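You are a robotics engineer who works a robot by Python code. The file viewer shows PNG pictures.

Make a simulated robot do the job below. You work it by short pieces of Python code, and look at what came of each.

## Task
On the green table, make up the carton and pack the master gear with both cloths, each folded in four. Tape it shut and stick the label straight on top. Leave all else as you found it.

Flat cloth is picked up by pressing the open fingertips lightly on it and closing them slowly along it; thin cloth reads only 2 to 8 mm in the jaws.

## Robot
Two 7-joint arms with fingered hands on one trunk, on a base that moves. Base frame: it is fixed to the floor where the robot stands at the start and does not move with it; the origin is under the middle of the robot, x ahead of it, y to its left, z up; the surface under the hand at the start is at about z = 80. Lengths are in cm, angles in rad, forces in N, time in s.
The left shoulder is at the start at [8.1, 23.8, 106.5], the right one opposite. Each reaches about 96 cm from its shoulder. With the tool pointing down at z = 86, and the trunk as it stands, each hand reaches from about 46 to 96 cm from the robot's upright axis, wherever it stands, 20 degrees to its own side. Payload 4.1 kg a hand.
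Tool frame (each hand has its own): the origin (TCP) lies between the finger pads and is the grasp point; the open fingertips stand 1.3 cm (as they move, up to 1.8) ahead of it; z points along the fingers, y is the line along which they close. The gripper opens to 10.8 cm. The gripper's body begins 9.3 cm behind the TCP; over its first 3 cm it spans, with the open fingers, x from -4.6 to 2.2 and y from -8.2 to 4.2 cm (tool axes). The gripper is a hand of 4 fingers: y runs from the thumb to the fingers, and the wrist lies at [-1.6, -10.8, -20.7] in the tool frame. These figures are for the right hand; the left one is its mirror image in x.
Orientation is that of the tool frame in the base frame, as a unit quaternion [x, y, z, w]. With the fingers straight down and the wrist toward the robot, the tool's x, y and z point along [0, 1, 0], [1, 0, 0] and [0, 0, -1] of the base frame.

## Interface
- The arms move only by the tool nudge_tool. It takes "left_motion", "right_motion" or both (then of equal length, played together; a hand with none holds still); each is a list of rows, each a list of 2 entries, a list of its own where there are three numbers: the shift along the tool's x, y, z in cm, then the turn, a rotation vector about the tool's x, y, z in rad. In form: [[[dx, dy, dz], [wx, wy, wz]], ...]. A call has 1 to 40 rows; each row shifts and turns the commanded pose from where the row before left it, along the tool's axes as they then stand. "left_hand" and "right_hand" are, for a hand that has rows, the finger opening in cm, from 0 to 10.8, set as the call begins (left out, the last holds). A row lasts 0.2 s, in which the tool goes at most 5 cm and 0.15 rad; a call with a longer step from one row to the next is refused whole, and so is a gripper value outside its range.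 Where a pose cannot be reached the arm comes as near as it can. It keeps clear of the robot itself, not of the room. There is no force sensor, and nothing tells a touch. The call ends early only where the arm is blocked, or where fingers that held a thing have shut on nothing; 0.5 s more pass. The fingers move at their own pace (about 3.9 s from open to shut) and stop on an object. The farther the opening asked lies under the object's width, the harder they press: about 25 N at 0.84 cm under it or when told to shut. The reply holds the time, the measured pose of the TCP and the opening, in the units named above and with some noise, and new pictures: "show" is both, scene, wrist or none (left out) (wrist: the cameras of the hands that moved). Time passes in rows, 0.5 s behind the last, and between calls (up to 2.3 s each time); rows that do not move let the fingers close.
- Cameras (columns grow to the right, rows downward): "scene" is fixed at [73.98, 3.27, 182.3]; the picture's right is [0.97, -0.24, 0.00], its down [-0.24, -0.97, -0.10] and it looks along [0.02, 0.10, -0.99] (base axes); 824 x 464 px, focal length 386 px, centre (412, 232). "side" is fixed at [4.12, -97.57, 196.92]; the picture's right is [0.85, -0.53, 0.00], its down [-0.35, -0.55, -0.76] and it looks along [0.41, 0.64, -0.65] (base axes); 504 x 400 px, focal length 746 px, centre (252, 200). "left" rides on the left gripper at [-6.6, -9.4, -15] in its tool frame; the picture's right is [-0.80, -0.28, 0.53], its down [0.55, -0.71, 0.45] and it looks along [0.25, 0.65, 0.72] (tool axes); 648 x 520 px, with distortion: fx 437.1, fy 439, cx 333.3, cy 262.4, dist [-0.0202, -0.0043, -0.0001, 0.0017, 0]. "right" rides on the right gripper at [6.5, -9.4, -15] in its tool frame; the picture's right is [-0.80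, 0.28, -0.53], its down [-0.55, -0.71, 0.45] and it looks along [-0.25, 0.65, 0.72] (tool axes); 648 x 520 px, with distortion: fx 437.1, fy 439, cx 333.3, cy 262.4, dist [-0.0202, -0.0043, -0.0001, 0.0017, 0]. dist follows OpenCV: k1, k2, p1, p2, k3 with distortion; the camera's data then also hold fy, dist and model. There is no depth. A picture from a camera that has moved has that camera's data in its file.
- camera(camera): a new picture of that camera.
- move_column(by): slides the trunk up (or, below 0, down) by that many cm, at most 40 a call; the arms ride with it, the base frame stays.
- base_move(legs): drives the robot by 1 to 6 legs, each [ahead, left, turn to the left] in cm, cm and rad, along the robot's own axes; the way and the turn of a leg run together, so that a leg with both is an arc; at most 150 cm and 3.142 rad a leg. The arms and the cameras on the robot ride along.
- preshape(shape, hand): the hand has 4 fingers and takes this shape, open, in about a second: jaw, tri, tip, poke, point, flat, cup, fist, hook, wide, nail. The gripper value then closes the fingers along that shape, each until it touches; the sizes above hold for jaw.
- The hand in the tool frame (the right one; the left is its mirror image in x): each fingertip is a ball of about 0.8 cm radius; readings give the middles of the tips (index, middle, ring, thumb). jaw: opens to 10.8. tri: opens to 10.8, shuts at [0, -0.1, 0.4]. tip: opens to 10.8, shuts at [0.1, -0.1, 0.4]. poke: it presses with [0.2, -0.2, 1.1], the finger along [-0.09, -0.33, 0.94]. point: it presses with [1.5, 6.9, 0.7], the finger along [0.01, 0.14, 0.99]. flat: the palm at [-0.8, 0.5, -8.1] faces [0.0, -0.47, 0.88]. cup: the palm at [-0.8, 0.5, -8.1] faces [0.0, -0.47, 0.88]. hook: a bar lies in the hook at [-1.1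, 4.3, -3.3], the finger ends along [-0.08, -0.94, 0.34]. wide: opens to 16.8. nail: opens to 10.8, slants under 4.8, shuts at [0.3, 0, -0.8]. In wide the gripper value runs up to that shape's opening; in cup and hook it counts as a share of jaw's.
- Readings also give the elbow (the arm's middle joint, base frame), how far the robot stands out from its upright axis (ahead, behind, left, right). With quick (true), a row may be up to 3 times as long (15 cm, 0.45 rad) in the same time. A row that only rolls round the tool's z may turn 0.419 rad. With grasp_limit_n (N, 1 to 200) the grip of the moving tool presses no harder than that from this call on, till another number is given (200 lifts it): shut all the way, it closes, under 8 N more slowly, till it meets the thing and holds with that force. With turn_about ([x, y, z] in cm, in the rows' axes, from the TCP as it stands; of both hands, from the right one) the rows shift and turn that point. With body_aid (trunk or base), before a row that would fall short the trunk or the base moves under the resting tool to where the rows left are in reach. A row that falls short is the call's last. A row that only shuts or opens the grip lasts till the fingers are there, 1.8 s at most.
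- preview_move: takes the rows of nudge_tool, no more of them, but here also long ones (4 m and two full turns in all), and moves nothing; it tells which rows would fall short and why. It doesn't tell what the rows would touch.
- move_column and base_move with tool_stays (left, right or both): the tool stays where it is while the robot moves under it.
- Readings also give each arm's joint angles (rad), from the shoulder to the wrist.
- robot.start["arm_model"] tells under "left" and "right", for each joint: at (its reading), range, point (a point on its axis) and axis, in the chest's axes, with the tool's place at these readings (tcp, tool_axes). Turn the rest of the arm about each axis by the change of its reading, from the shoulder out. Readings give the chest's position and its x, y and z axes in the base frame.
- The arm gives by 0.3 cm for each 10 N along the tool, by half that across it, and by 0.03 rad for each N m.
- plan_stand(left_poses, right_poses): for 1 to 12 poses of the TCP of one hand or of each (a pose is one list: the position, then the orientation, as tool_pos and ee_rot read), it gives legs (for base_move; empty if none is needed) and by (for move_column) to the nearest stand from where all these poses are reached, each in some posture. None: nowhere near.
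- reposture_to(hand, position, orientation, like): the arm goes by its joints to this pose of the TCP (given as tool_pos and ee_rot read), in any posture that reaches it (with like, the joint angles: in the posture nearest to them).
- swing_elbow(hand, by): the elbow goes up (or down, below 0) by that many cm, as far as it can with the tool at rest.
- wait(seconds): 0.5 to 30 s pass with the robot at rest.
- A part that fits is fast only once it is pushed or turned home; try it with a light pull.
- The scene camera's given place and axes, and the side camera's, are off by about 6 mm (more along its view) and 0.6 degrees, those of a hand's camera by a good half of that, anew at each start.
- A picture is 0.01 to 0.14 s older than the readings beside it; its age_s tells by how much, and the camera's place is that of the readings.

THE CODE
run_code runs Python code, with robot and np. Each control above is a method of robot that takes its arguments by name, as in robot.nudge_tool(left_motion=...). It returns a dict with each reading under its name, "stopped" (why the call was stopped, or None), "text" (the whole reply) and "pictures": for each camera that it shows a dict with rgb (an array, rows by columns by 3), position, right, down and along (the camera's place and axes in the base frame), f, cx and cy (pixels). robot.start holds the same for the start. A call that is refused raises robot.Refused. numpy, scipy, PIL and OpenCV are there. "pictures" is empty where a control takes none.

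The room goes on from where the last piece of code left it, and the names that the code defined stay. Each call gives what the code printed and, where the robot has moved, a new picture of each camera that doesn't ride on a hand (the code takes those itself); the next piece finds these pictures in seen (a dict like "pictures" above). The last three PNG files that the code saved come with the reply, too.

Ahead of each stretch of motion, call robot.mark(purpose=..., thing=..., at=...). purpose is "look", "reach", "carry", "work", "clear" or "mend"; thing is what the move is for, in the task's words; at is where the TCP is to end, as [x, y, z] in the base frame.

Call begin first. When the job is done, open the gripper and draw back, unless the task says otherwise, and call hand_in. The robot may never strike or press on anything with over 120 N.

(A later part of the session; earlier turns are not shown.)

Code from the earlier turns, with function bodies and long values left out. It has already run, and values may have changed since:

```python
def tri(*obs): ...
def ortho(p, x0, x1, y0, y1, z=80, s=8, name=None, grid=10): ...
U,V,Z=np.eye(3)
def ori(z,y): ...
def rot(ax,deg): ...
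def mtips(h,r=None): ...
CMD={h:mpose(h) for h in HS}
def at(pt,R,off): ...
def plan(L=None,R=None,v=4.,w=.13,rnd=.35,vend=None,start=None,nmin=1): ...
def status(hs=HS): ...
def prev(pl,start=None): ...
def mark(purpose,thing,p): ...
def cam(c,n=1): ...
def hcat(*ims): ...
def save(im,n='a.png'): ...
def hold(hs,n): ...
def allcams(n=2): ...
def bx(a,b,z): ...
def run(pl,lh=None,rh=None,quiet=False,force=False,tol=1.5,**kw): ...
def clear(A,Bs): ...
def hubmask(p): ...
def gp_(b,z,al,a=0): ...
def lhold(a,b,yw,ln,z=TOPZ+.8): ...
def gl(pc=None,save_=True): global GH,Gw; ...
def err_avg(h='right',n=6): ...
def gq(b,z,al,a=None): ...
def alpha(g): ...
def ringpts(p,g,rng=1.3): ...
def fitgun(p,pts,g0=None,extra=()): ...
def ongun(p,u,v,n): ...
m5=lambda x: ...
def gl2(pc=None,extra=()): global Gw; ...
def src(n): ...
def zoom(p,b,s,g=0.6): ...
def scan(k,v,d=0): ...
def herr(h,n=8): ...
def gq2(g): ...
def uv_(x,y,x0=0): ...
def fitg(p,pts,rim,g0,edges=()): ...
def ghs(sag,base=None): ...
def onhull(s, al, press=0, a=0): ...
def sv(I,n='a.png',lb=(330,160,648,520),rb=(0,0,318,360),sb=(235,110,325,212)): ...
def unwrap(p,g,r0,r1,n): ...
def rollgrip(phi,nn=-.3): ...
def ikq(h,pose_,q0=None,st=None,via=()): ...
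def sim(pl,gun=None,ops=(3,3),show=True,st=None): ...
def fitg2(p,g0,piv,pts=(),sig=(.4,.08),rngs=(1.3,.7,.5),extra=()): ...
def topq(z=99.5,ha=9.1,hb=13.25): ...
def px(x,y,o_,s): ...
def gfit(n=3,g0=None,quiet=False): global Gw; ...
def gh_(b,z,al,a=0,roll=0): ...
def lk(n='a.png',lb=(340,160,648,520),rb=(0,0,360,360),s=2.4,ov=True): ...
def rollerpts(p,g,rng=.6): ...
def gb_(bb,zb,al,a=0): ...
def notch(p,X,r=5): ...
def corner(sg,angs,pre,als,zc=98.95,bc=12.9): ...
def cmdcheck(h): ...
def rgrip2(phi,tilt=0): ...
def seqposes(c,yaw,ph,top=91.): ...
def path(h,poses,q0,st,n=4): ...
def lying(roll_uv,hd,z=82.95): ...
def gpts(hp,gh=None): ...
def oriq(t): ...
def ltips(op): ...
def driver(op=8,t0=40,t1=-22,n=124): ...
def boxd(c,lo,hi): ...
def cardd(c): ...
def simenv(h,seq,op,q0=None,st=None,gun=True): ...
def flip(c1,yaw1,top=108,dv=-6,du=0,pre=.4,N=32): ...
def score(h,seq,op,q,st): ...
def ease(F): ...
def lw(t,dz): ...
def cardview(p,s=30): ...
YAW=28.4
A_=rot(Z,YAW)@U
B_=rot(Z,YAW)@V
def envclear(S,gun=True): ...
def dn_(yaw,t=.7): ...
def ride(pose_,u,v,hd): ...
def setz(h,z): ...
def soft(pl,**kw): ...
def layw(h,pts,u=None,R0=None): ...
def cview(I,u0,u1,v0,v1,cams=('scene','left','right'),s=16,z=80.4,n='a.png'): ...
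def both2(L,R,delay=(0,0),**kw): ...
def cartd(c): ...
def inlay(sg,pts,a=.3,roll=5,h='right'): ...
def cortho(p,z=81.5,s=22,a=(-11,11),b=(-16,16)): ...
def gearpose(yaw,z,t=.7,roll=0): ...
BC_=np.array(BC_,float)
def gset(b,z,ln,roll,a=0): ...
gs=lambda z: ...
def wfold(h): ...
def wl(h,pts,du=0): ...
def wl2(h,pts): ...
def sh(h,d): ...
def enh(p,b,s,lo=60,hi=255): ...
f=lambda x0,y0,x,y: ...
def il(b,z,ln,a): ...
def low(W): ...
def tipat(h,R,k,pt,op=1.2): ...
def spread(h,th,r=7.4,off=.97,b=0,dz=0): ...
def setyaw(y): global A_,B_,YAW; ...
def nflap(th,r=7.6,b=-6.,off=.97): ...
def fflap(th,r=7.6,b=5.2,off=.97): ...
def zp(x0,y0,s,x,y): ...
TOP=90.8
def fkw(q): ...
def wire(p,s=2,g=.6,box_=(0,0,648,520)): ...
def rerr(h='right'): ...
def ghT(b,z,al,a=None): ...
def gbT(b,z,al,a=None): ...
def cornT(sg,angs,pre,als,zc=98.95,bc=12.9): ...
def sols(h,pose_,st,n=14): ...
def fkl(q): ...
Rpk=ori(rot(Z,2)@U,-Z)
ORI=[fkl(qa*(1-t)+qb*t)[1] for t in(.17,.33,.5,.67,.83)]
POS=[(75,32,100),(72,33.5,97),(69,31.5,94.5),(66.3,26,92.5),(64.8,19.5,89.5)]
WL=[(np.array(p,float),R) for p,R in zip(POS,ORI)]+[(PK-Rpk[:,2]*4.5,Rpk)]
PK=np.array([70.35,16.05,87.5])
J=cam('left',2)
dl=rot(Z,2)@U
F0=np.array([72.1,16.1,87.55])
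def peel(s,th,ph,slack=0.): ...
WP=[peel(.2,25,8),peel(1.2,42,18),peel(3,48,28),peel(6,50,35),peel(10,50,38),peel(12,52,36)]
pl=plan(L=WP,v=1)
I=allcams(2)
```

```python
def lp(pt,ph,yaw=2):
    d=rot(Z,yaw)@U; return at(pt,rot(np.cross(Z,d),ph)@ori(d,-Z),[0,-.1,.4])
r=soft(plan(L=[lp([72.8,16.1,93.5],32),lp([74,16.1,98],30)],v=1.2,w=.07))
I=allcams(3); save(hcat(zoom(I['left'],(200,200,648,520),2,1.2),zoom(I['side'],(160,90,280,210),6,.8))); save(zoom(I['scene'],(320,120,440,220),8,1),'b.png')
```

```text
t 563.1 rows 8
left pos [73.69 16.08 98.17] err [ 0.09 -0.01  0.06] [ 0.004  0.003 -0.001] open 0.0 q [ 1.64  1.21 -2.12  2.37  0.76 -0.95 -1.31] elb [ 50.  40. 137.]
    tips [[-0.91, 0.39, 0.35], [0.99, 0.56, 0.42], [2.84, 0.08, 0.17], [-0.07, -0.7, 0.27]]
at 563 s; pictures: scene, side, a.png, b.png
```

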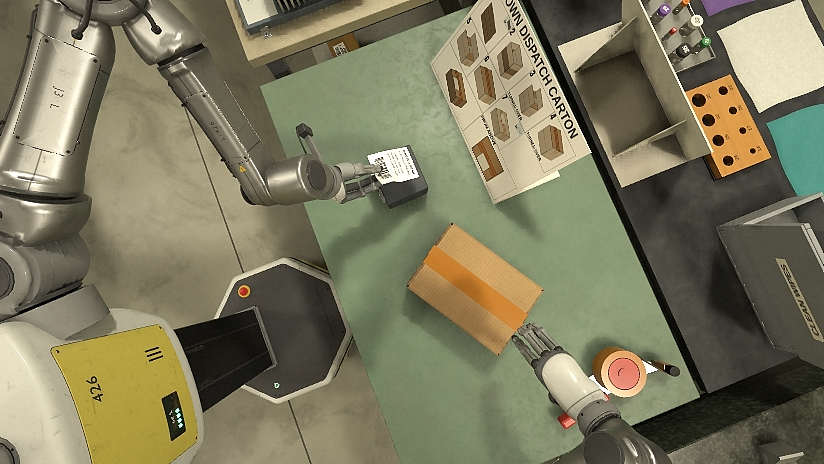

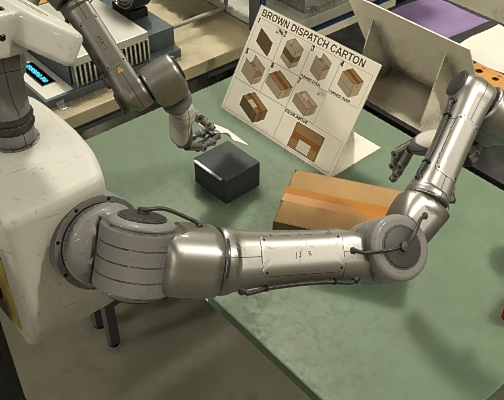

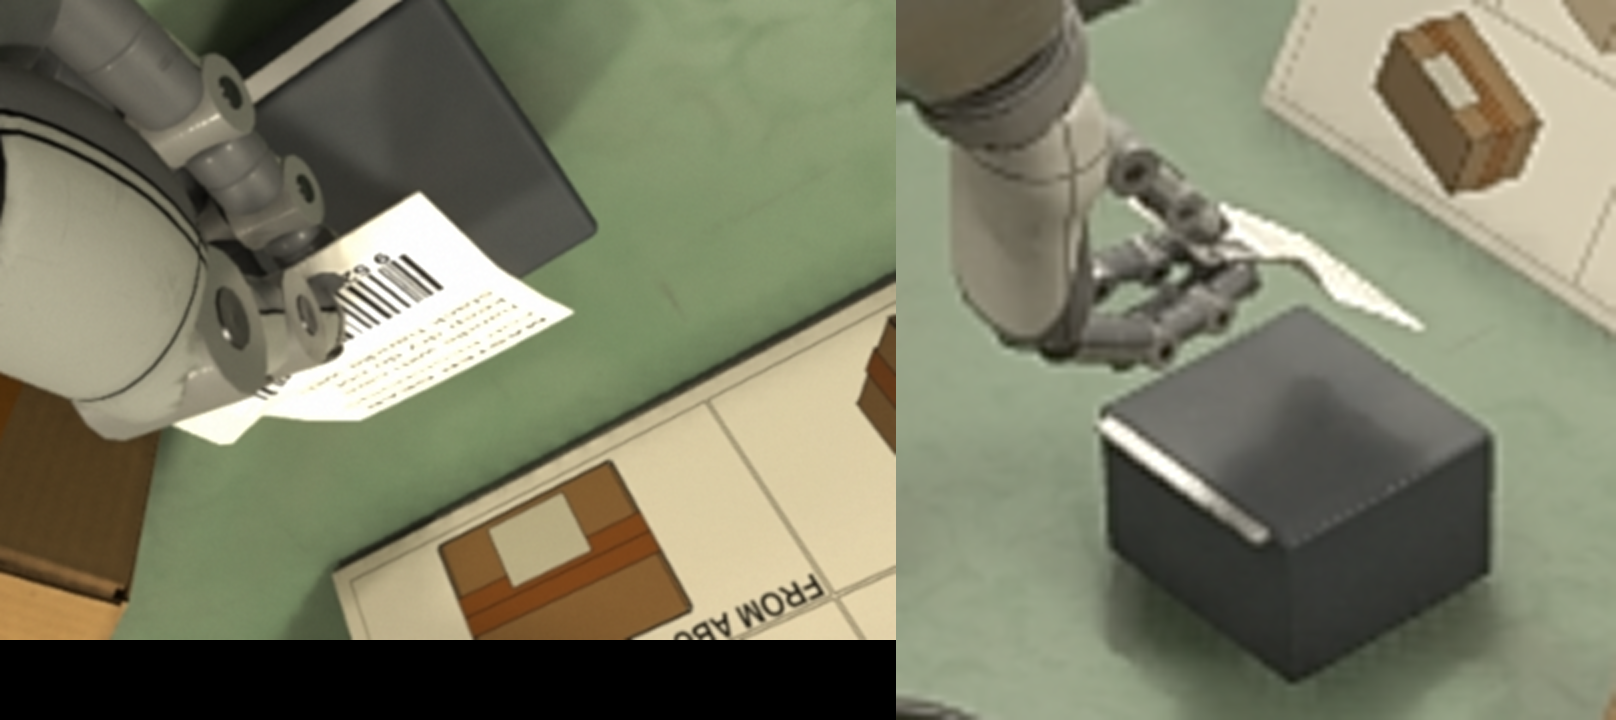

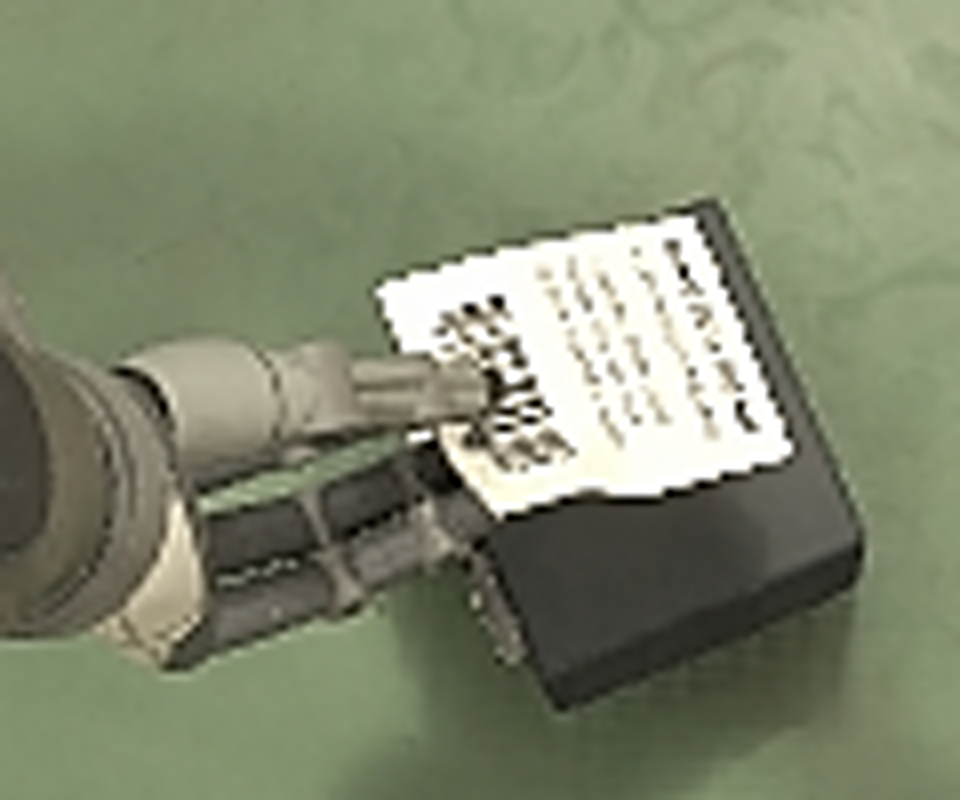

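```python
import inspect
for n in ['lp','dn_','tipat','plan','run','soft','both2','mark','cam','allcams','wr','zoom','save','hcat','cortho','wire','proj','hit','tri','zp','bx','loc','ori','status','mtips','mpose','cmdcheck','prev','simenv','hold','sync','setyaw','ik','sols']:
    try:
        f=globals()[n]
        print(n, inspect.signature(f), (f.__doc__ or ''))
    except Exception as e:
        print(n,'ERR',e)
print(BC_,YAW,TOP)
status()
```

```text
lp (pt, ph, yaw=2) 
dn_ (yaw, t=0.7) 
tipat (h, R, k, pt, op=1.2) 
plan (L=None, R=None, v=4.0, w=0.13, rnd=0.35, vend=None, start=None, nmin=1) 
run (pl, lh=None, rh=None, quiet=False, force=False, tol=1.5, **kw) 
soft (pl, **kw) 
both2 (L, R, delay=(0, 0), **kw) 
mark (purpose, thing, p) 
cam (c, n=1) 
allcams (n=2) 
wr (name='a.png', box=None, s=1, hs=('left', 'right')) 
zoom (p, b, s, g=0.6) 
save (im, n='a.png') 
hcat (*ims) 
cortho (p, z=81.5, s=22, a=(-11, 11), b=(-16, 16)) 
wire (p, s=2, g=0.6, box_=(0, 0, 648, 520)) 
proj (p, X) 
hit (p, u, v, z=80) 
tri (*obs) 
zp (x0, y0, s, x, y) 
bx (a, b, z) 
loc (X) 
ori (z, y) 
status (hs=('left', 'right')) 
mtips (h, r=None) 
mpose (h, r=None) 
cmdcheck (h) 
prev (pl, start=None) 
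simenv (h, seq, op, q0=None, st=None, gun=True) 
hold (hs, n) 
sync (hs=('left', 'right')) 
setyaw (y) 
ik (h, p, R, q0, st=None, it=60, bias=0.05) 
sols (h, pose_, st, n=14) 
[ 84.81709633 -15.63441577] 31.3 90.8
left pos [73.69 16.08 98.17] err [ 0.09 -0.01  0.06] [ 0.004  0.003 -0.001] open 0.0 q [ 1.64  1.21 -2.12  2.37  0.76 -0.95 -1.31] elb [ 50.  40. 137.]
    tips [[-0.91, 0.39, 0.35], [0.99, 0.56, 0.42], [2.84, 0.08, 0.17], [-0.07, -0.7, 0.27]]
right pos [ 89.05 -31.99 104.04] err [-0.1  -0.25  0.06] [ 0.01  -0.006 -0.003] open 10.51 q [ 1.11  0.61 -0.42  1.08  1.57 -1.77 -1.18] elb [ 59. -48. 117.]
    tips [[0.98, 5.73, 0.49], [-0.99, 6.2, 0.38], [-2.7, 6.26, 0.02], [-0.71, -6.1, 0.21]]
at 563 s; pictures: none, as the robot has not moved
```

```python
PS=cam('scene',3); PD=cam('side',3); PL=cam('left',2); PR=cam('right',2)
save(zoom(PS,(300,60,700,330),4),'a.png')
save(zoom(PD,(100,60,504,400),4),'b.png')
save(hcat(zoom(PL,(0,0,648,520),1.5),zoom(PR,(0,0,648,520),1.5)),'c.png')
print(lp([74,16.1,98],30))
print(dn_(100))
```

```text
(array([73.60383132, 16.08616548, 98.11339746]), array([[ 0.0348995 , -0.49969541,  0.86549784],
       [-0.99939083, -0.01744975,  0.03022385],
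       [ 0.        , -0.8660254 , -0.5       ]]))
[[-0.98480775 -0.17363522 -0.00212146]
 [-0.17364818  0.98473426  0.0120314 ]
 [ 0.          0.012217   -0.99992537]]
at 563 s; pictures: a.png, b.png, c.png
```

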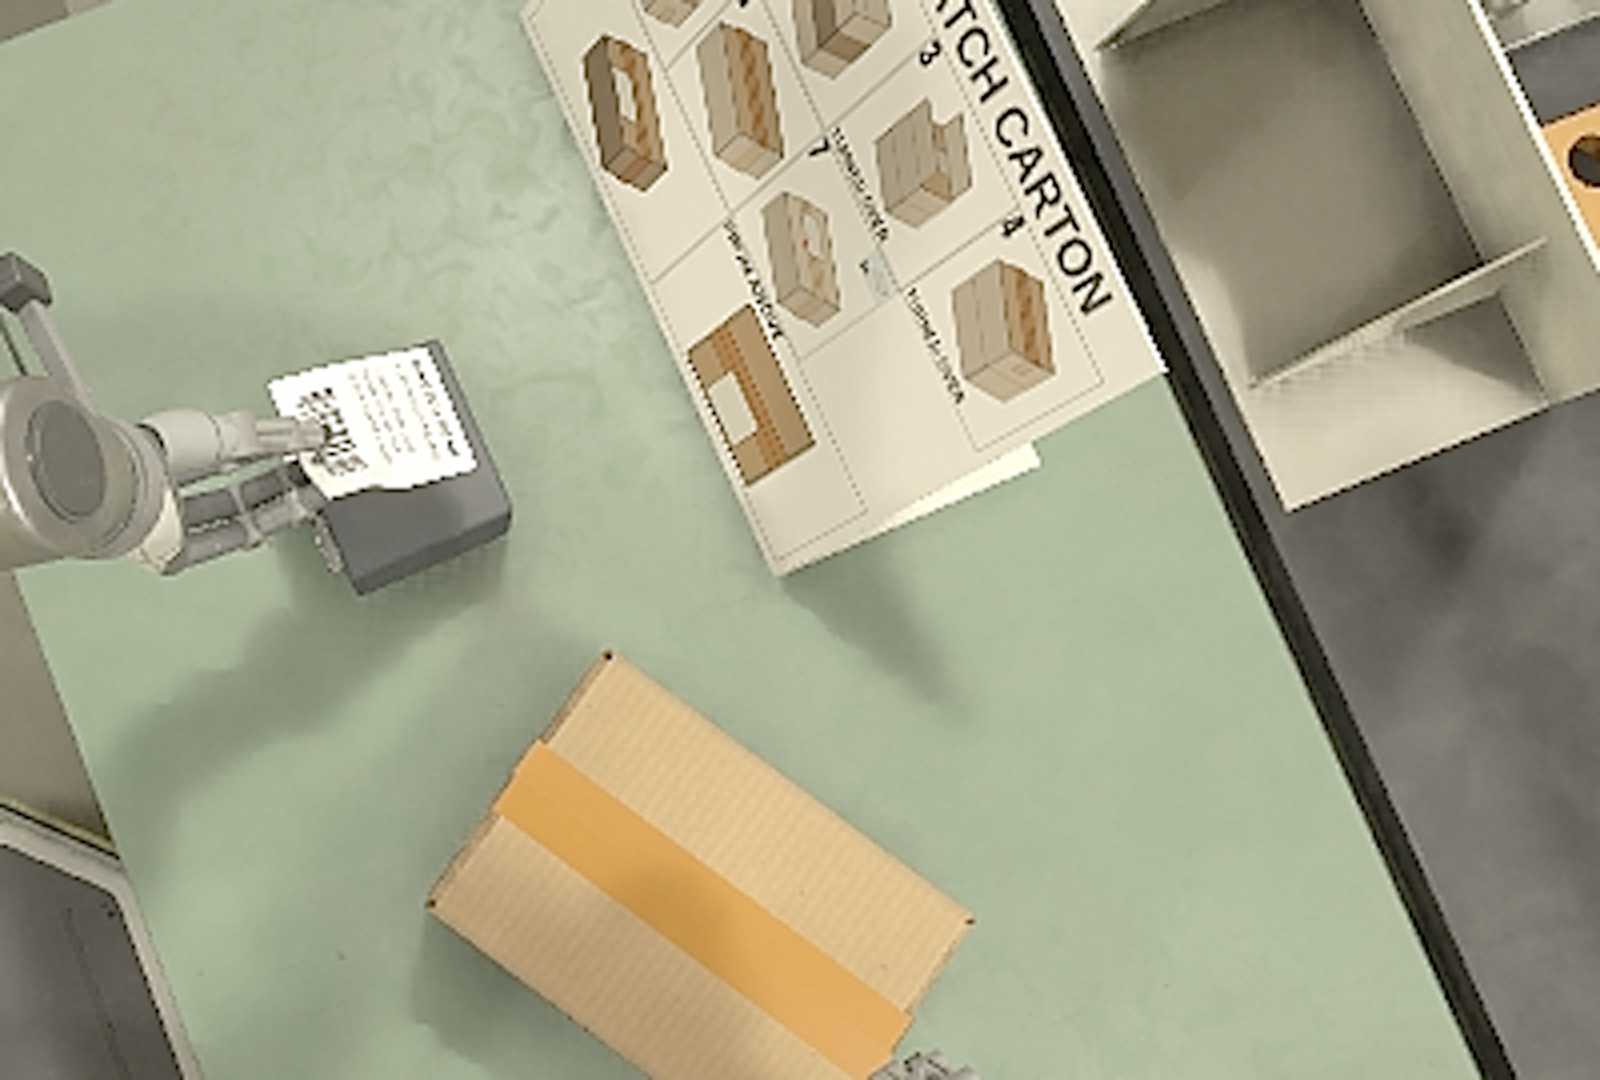

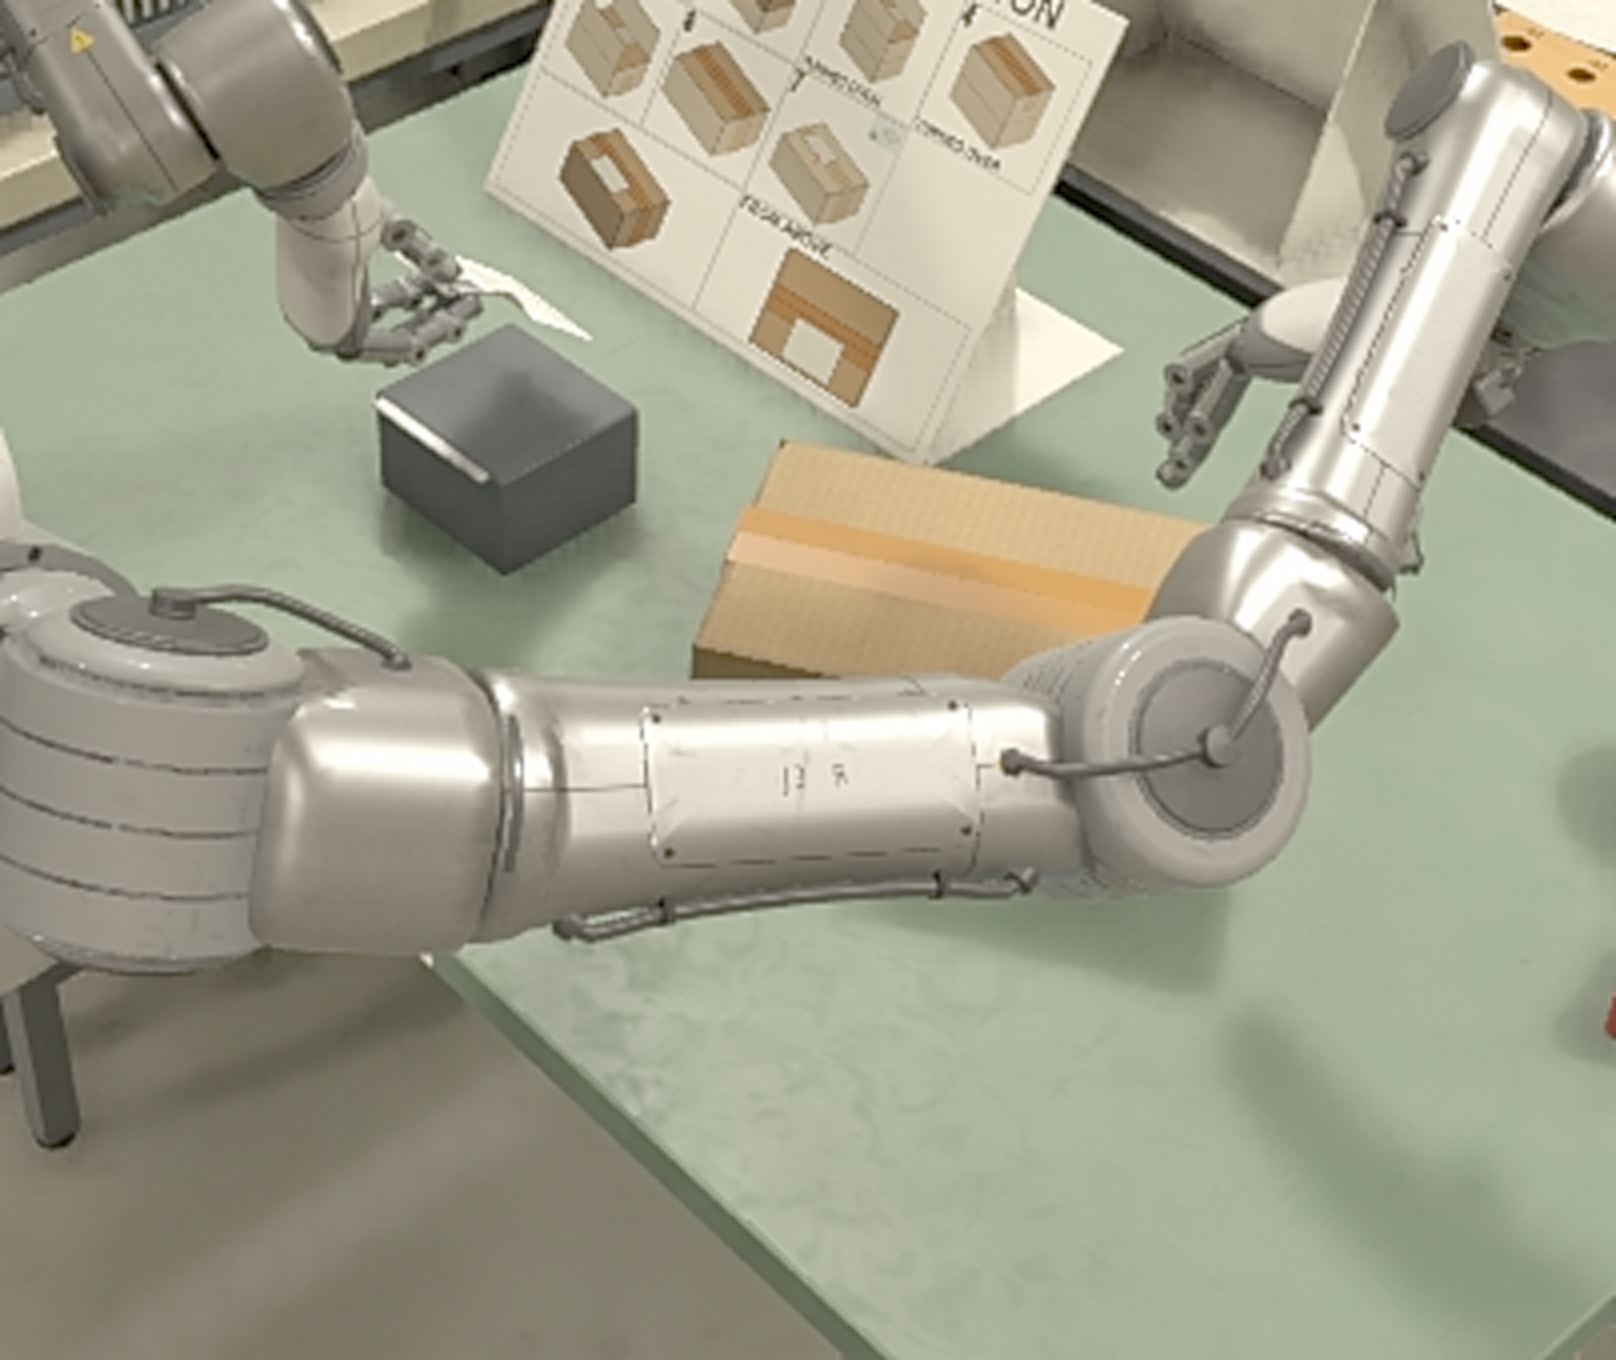

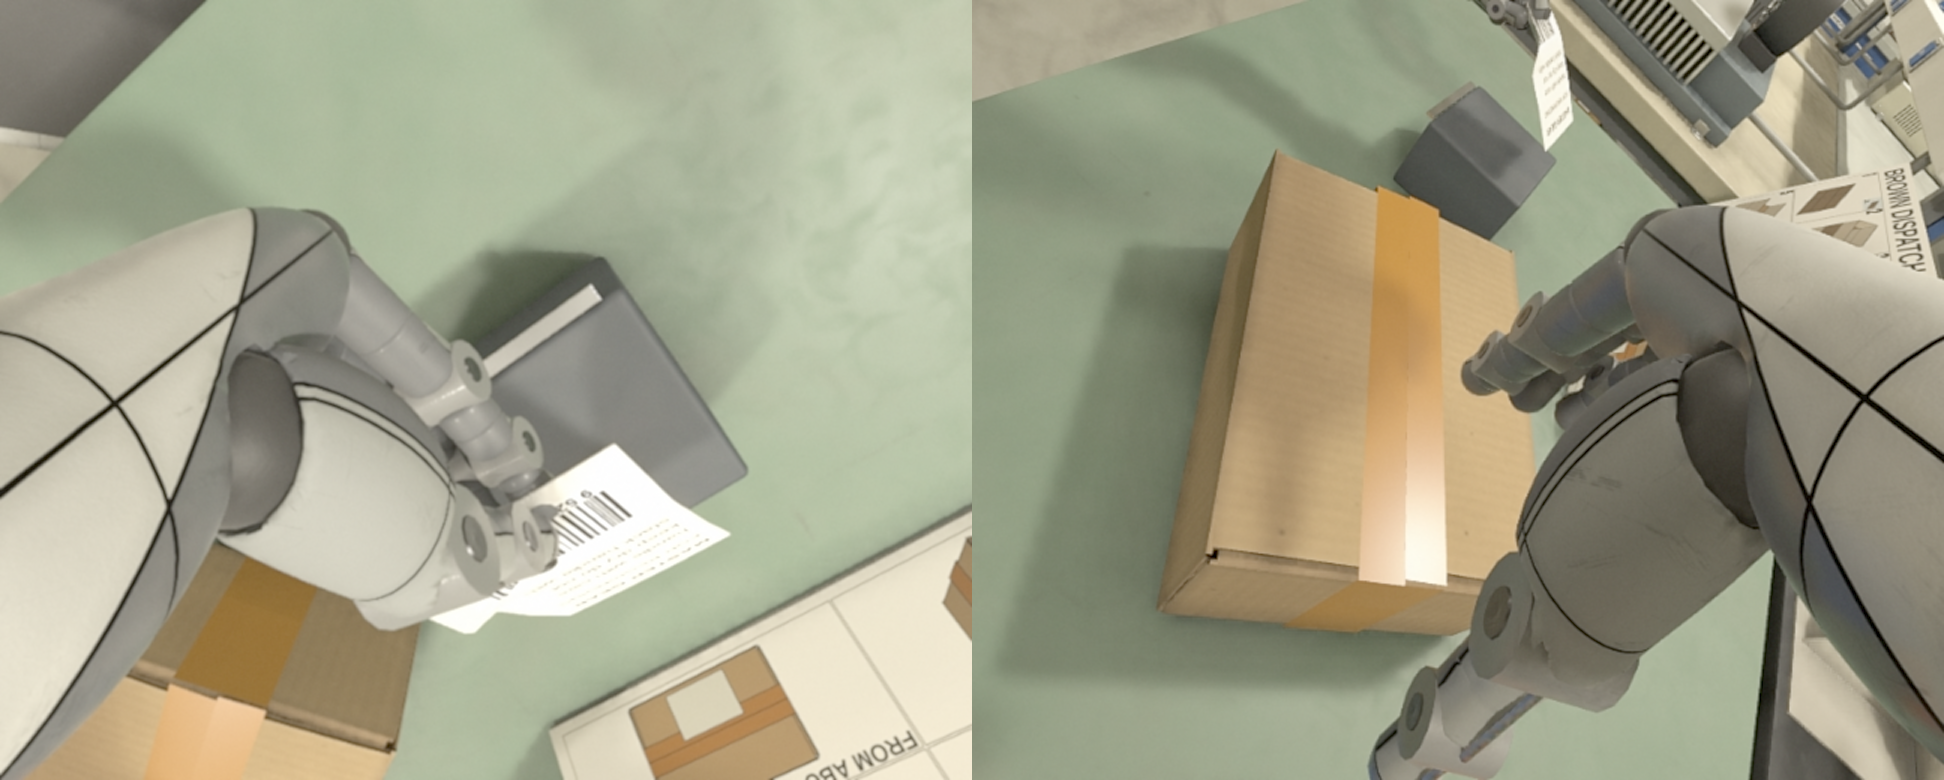

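```python
save(hcat(zoom(PS,(460,125,520,190),14),zoom(PS,(360,135,435,195),14)),'a.png')
save(hcat(cortho(PS,z=TOP),cortho(PR,z=TOP),cortho(PD,z=TOP)),'b.png')
save(hcat(zoom(PD,(200,115,260,155),14),zoom(PR,(340,0,420,110),8)),'c.png')
```

```text
at 563 s; pictures: a.png, c.png
```

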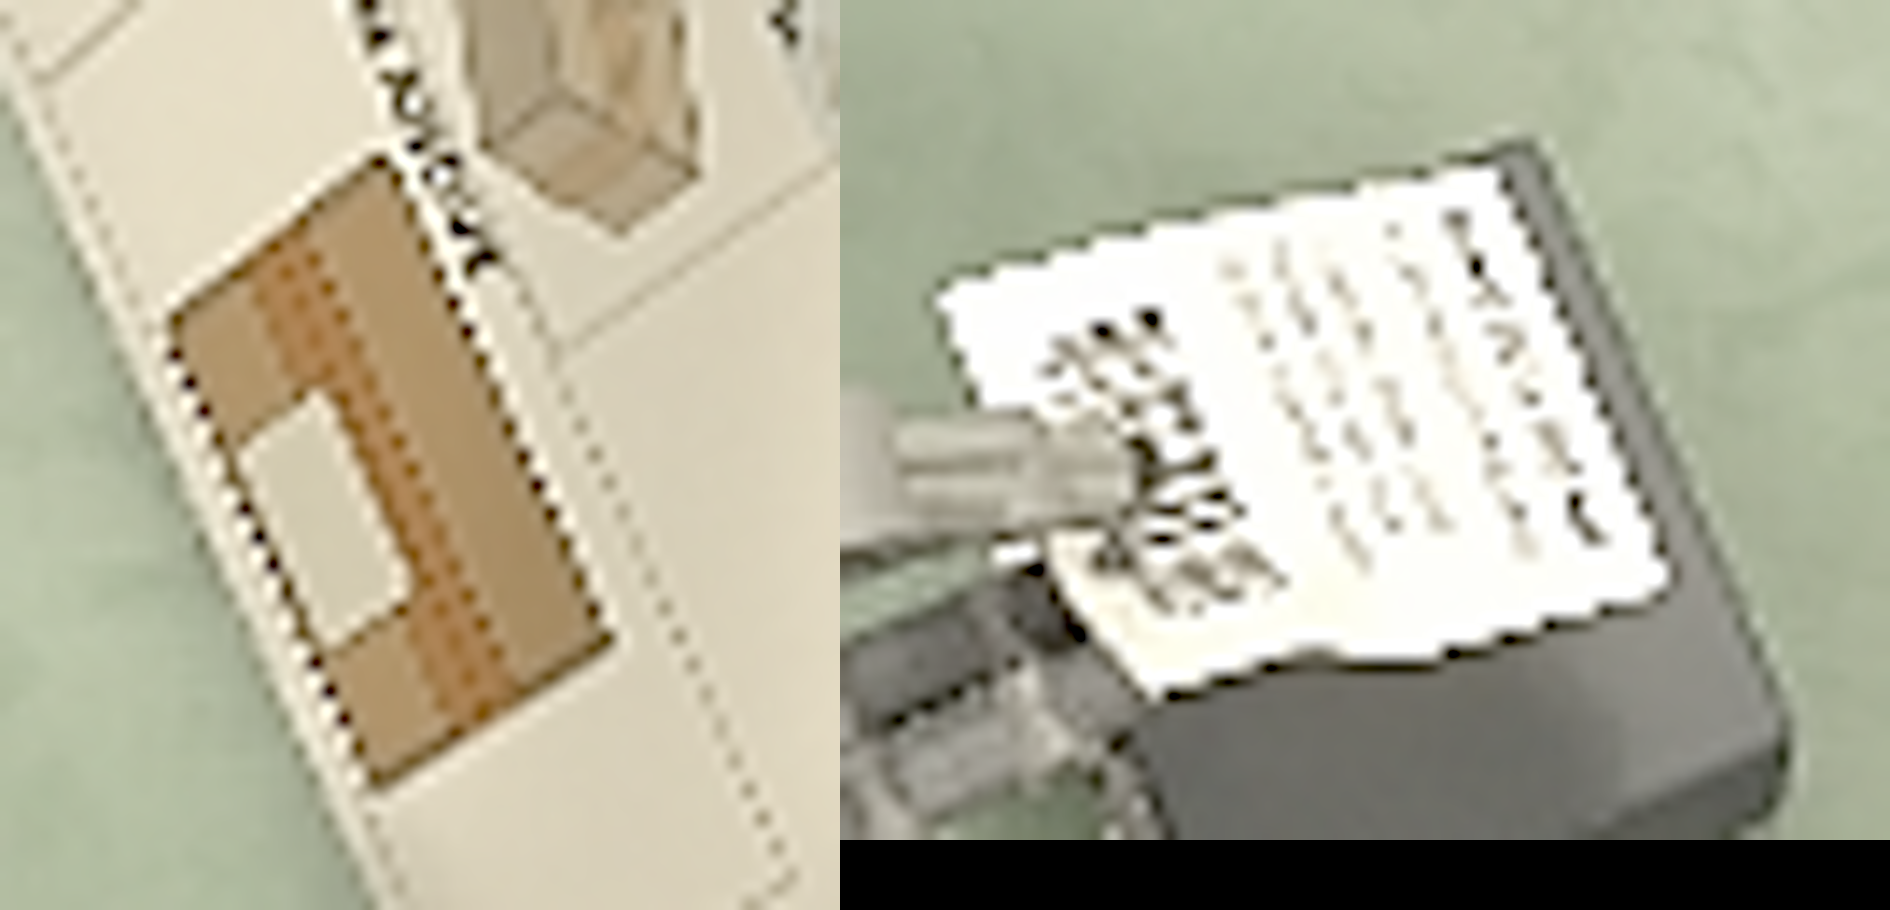

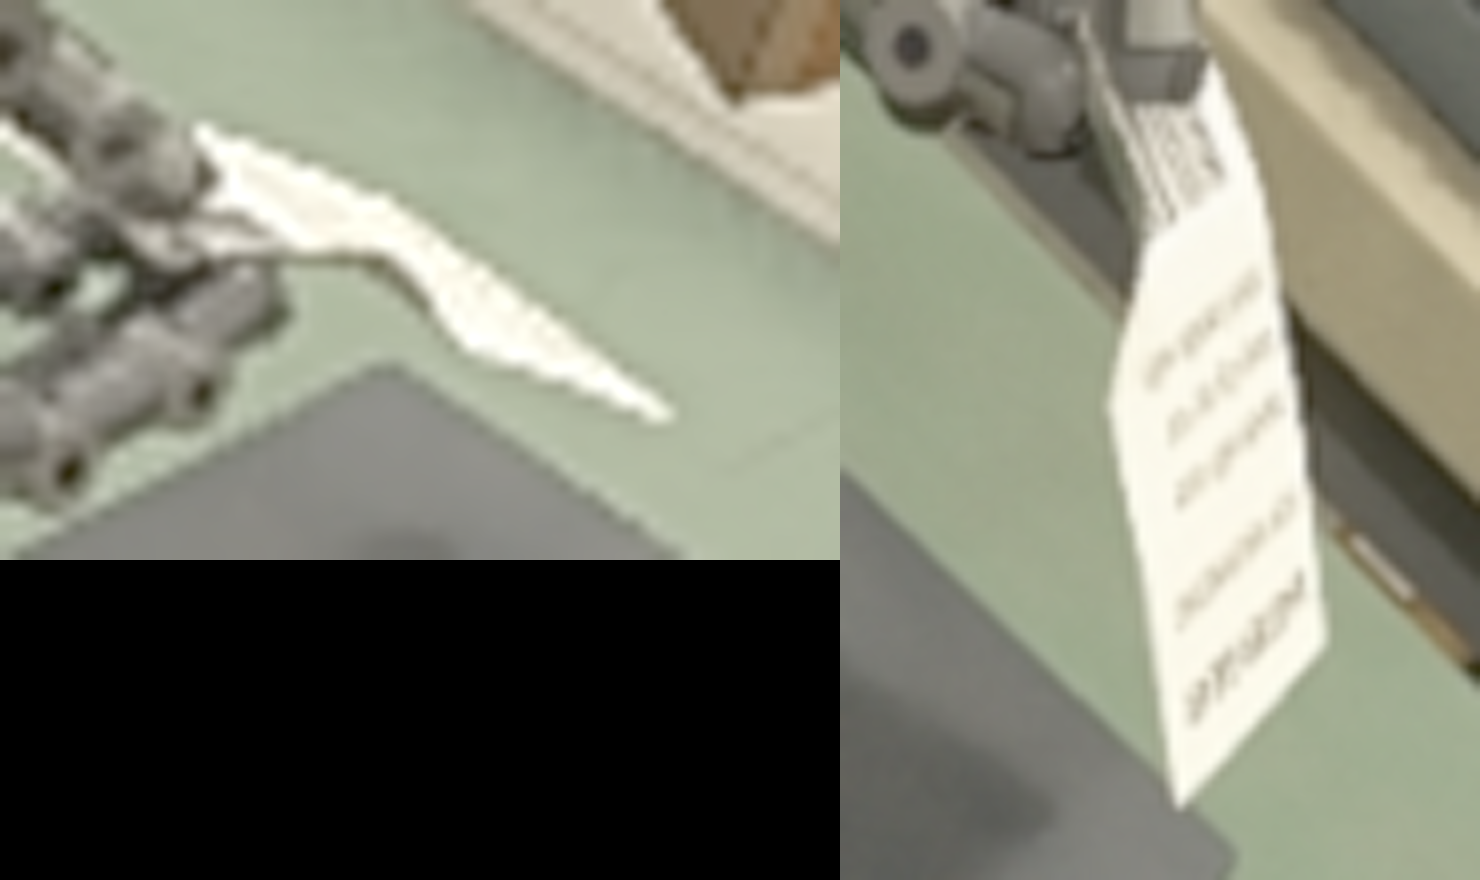

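```python
def S_(x,y): return (PS,)+tuple(zp(360,135,14,x-840,y))
def R_(x,y): return (PR,)+tuple(zp(340,0,8,x-840,y))
def L_(x,y): return (PL,)+tuple(zp(0,0,1.5,x,y))
def D_(x,y): return (PD,)+tuple(zp(200,115,14,x,y))
for n,o in dict(FR=(S_(1672,585),R_(1178,808),L_(570,615)),FL=(S_(1497,170),R_(1328,640),L_(730,535)),HL=(S_(940,295),R_(1213,60),L_(613,445)),HR=(S_(1155,695),R_(1082,18))).items():
    try: print(n,tri(*o))
    except Exception as e: print(n,'err',e)
print(tri(S_(1672,585),D_(675,415)))
save(hcat(cortho(PS,z=TOP),cortho(PR,z=TOP)),'b.png')
```

```text
FR (array([82.6 , 12.94, 91.66]), [0.02, 0.05, 0.07])
FL (array([82.39, 20.48, 92.2 ]), [0.01, 0.01, 0.02])
HL (array([73.76, 19.89, 97.84]), [0.81, 0.96, 0.32])
HR (array([73.88, 12.52, 99.44]), [0.06, 0.06])
(array([82.51, 12.92, 91.91]), [0.08, 0.08])
at 563 s; pictures: b.png
```

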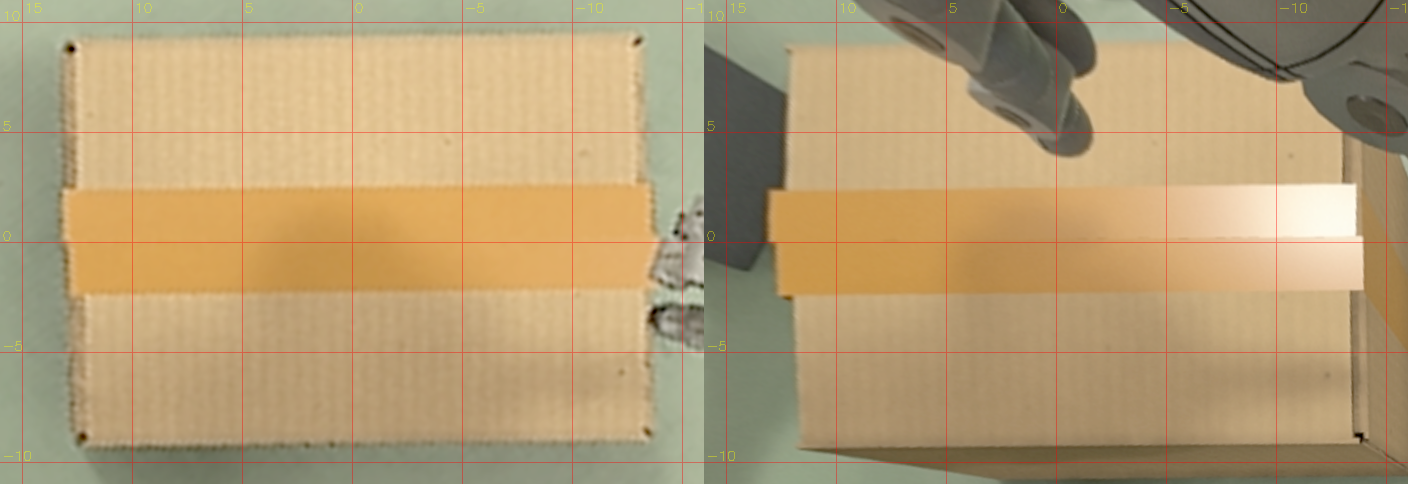

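```python
print(tri(S_(940,295),L_(613,445)))
c=bx(0.11,-0.35,0)[:2]; BC_=np.array(c); setyaw(32.0); print(BC_,YAW,A_,B_)
HD=YAW-90
Lh=lp(bx(-4.8,2.75,TOP+7.3),30,HD)
Lm=lp([75.5,5,100.5],30,-24)
for yw in (122,110,100,90,77):
    R=dn_(yw)
    P=tipat('right',R,1,bx(-4.6,-8,96))
    print(yw,P)
print(CMD['right'])
```

```text
(array([73.  , 19.75, 98.93]), [0.05, 0.05])
[ 85.09291849 -15.87632925] 32.0 [0.8480481  0.52991926 0.        ] [-0.52991926  0.8480481   0.        ]
122 (array([ 85.32775395, -26.81979209,  96.40286485]), array([[-0.8480481 , -0.52987972, -0.00647402],
       [-0.52991926,  0.84798481,  0.0103606 ],
       [ 0.        ,  0.012217  , -0.99992537]]))
110 (array([ 84.97210616, -26.76065596,  96.40286485]), array([[-0.93969262, -0.34199462, -0.00417846],
       [-0.34202014,  0.93962249,  0.01148023],
       [ 0.        ,  0.012217  , -0.99992537]]))
100 (array([ 84.69042392, -26.65567196,  96.40286485]), array([[-0.98480775, -0.17363522, -0.00212146],
       [-0.17364818,  0.98473426,  0.0120314 ],
       [ 0.        ,  0.012217  , -0.99992537]]))
90 (array([ 84.43125136, -26.5033693 ,  96.40286485]), array([[-1.        ,  0.        ,  0.        ],
       [ 0.        ,  0.99992537,  0.012217  ],
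       [ 0.        ,  0.012217  , -0.99992537]]))
77 (array([ 84.14081907, -26.2424075 ,  96.40286485]), array([[-0.97437006,  0.22493427,  0.00274823],
       [ 0.22495105,  0.97429735,  0.01190388],
       [ 0.        ,  0.012217  , -0.99992537]]))
(array([ 89.14460159, -31.73730225, 103.98432359]), array([[-0.9831338 , -0.18287153, -0.00243781],
       [-0.18288768,  0.98306001,  0.01204639],
       [ 0.00019357,  0.01228906, -0.99992447]]))
at 563 s; pictures: none, as the robot has not moved
```

```python
HD=YAW-90-1.6
Lh=lp(bx(-4.65,2.75,TOP+7.4),30,HD)
Lm=lp([75.5,3,100.5],30,-28)
for yw in (122,110):
    R=dn_(yw)
    Rm=(tipat('right',dn_((yw+100)/2),1,bx(-4.6,-13,101))[0],dn_((yw+100)/2))
    Rh=tipat('right',R,1,bx(-4.6,-9,97))
    pl=plan(L=[Lm,Lh],R=[Rm,Rh],v=2.5,w=0.09)
    print(yw,len(pl['left']) if isinstance(pl,dict) and 'left' in pl else type(pl))
    prev(pl)
    seq=[Rh]+[tipat('right',R,1,bx(a,b,91.5)) for a,b in [(-4.6,-5),(-4.6,6),(-6.5,6),(-6.5,-6),(-2.7,-6),(-2.7,6)]]
    simenv('right',seq,1.2,gun=False)
```

```text
122 16
right err 0.0 margin (0.19, 6, 0) {'disp': (20.7, 'fing', 6), 'card': (23.4, 'fing', 6), 'table': (10.5, 'thumb', 1), 'carton': (-0.3, 'fing', 3)} q [ 1.09  0.49 -0.9   1.3   1.75 -1.48 -1.24]
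110 16
right err 0.0 margin (0.29, 6, 0) {'disp': (20.9, 'fing', 6), 'card': (23.5, 'fing', 6), 'table': (10.5, 'thumb', 1), 'carton': (-0.3, 'fing', 3)} q [ 1.01  0.53 -0.84  1.44  1.64 -1.39 -1.  ]
at 563 s; pictures: scene, side
```

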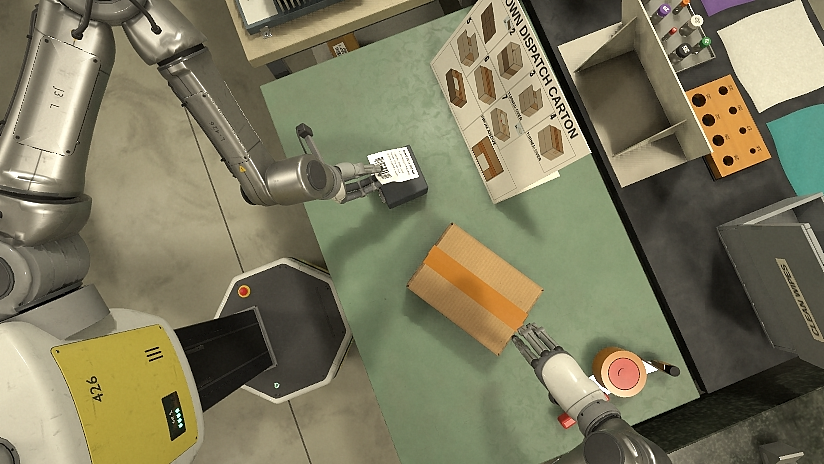

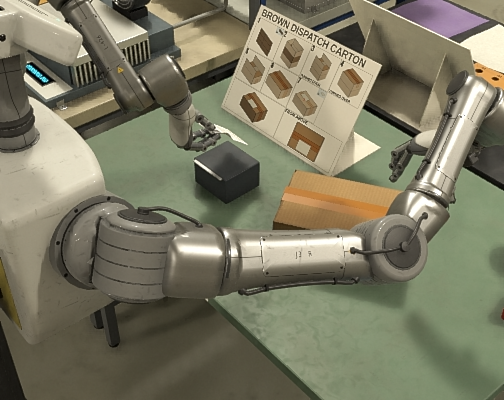

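```python
R=dn_(122)
Rm=(tipat('right',dn_(111),1,bx(-4.6,-13,101))[0],dn_(111))
Rh=tipat('right',R,1,bx(-4.6,-9.5,97))
pl=plan(L=[Lm,Lh],R=[Rm,Rh],v=2.5,w=0.09)
print(prev(pl))
simenv('left',[Lm,Lh,lp(bx(-4.65,3.1,TOP+4.6),28,HD),lp(bx(-4.65,8,TOP+6),28,HD)],0.0,gun=False)
print(pl.keys())
```

```text
every row is in reach
left fingertips at the last pose, as now bent (base frame): [[81.7, -4.6, 97.8], [80.1, -5.7, 97.6], [78.7, -6.8, 98.2], [81.4, -5.5, 98.8]]
right fingertips at the last pose, as now bent (base frame): [[84.7, -12.8, 97.1], [85.8, -11.2, 97.2], [87.2, -10.1, 97.6], [93.4, -20.9, 97.2]]
left err 0.001 margin (0.2, 4, 0) {'disp': (12.4, 'fing', 0), 'card': (27.2, 'fing', 2), 'table': (13.6, 'fing', 2), 'carton': (2.9, 'fing', 2)} q [ 1.68  0.77 -2.    2.05  1.04 -0.55 -2.27]
dict_keys(['left', 'right'])
at 563 s; pictures: scene, side
```

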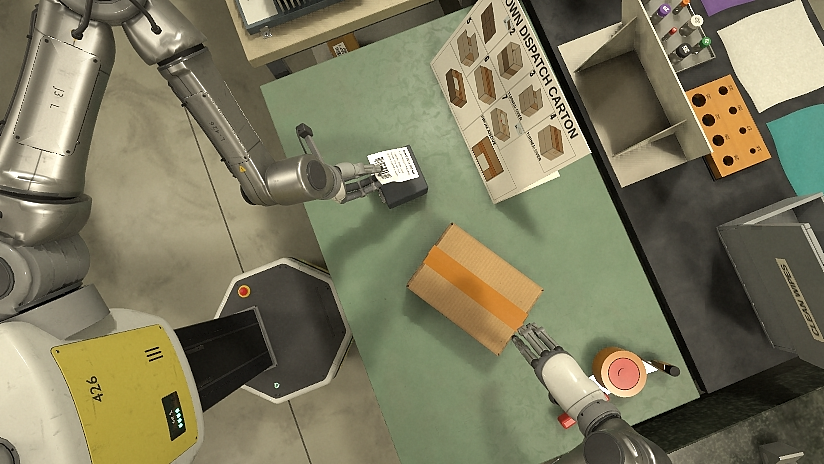

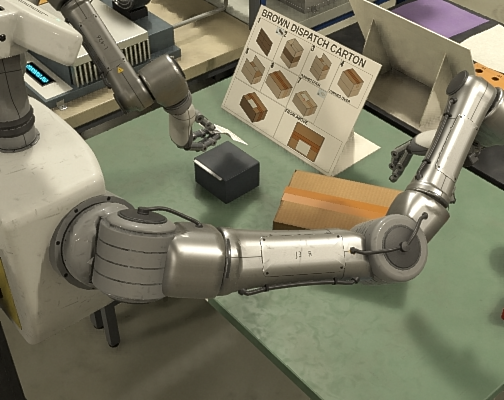

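```python
mark('carry','label',Lh[0])
run(pl,rh=1.2)
PS=cam('scene',3); PD=cam('side',3); PL=cam('left',2); PR=cam('right',2)
save(hcat(zoom(PS,(400,210,560,370),6),zoom(PD,(240,130,400,290),6)),'a.png')
save(hcat(zoom(PL,(0,0,648,520),1.5),zoom(PR,(0,0,648,520),1.5)),'c.png')
```

```text
t 567.5 rows 16
left pos [ 79.54 -15.61  98.29] err [ 0.05  0.06 -0.02] [0.001 0.004 0.001] open 0.0 q [ 1.89  0.58 -2.14  1.93  1.29 -0.4  -2.3 ] elb [ 60.  18. 141.]
    tips [[-0.91, 0.39, 0.35], [0.99, 0.56, 0.42], [2.84, 0.08, 0.17], [-0.07, -0.7, 0.27]]
right pos [ 86.05 -28.15  97.47] err [-0.08 -0.06  0.07] [ 0.008 -0.005 -0.007] open 1.42 q [ 1.11  0.54 -0.56  1.03  1.63 -1.83 -1.48] elb [ 59. -45. 116.]
    tips [[0.8, 1.37, 0.43], [-0.97, 1.44, 0.46], [-2.71, 1.36, 0.0], [-0.02, -1.54, 0.25]]
at 568 s; pictures: scene, side, a.png, c.png
```

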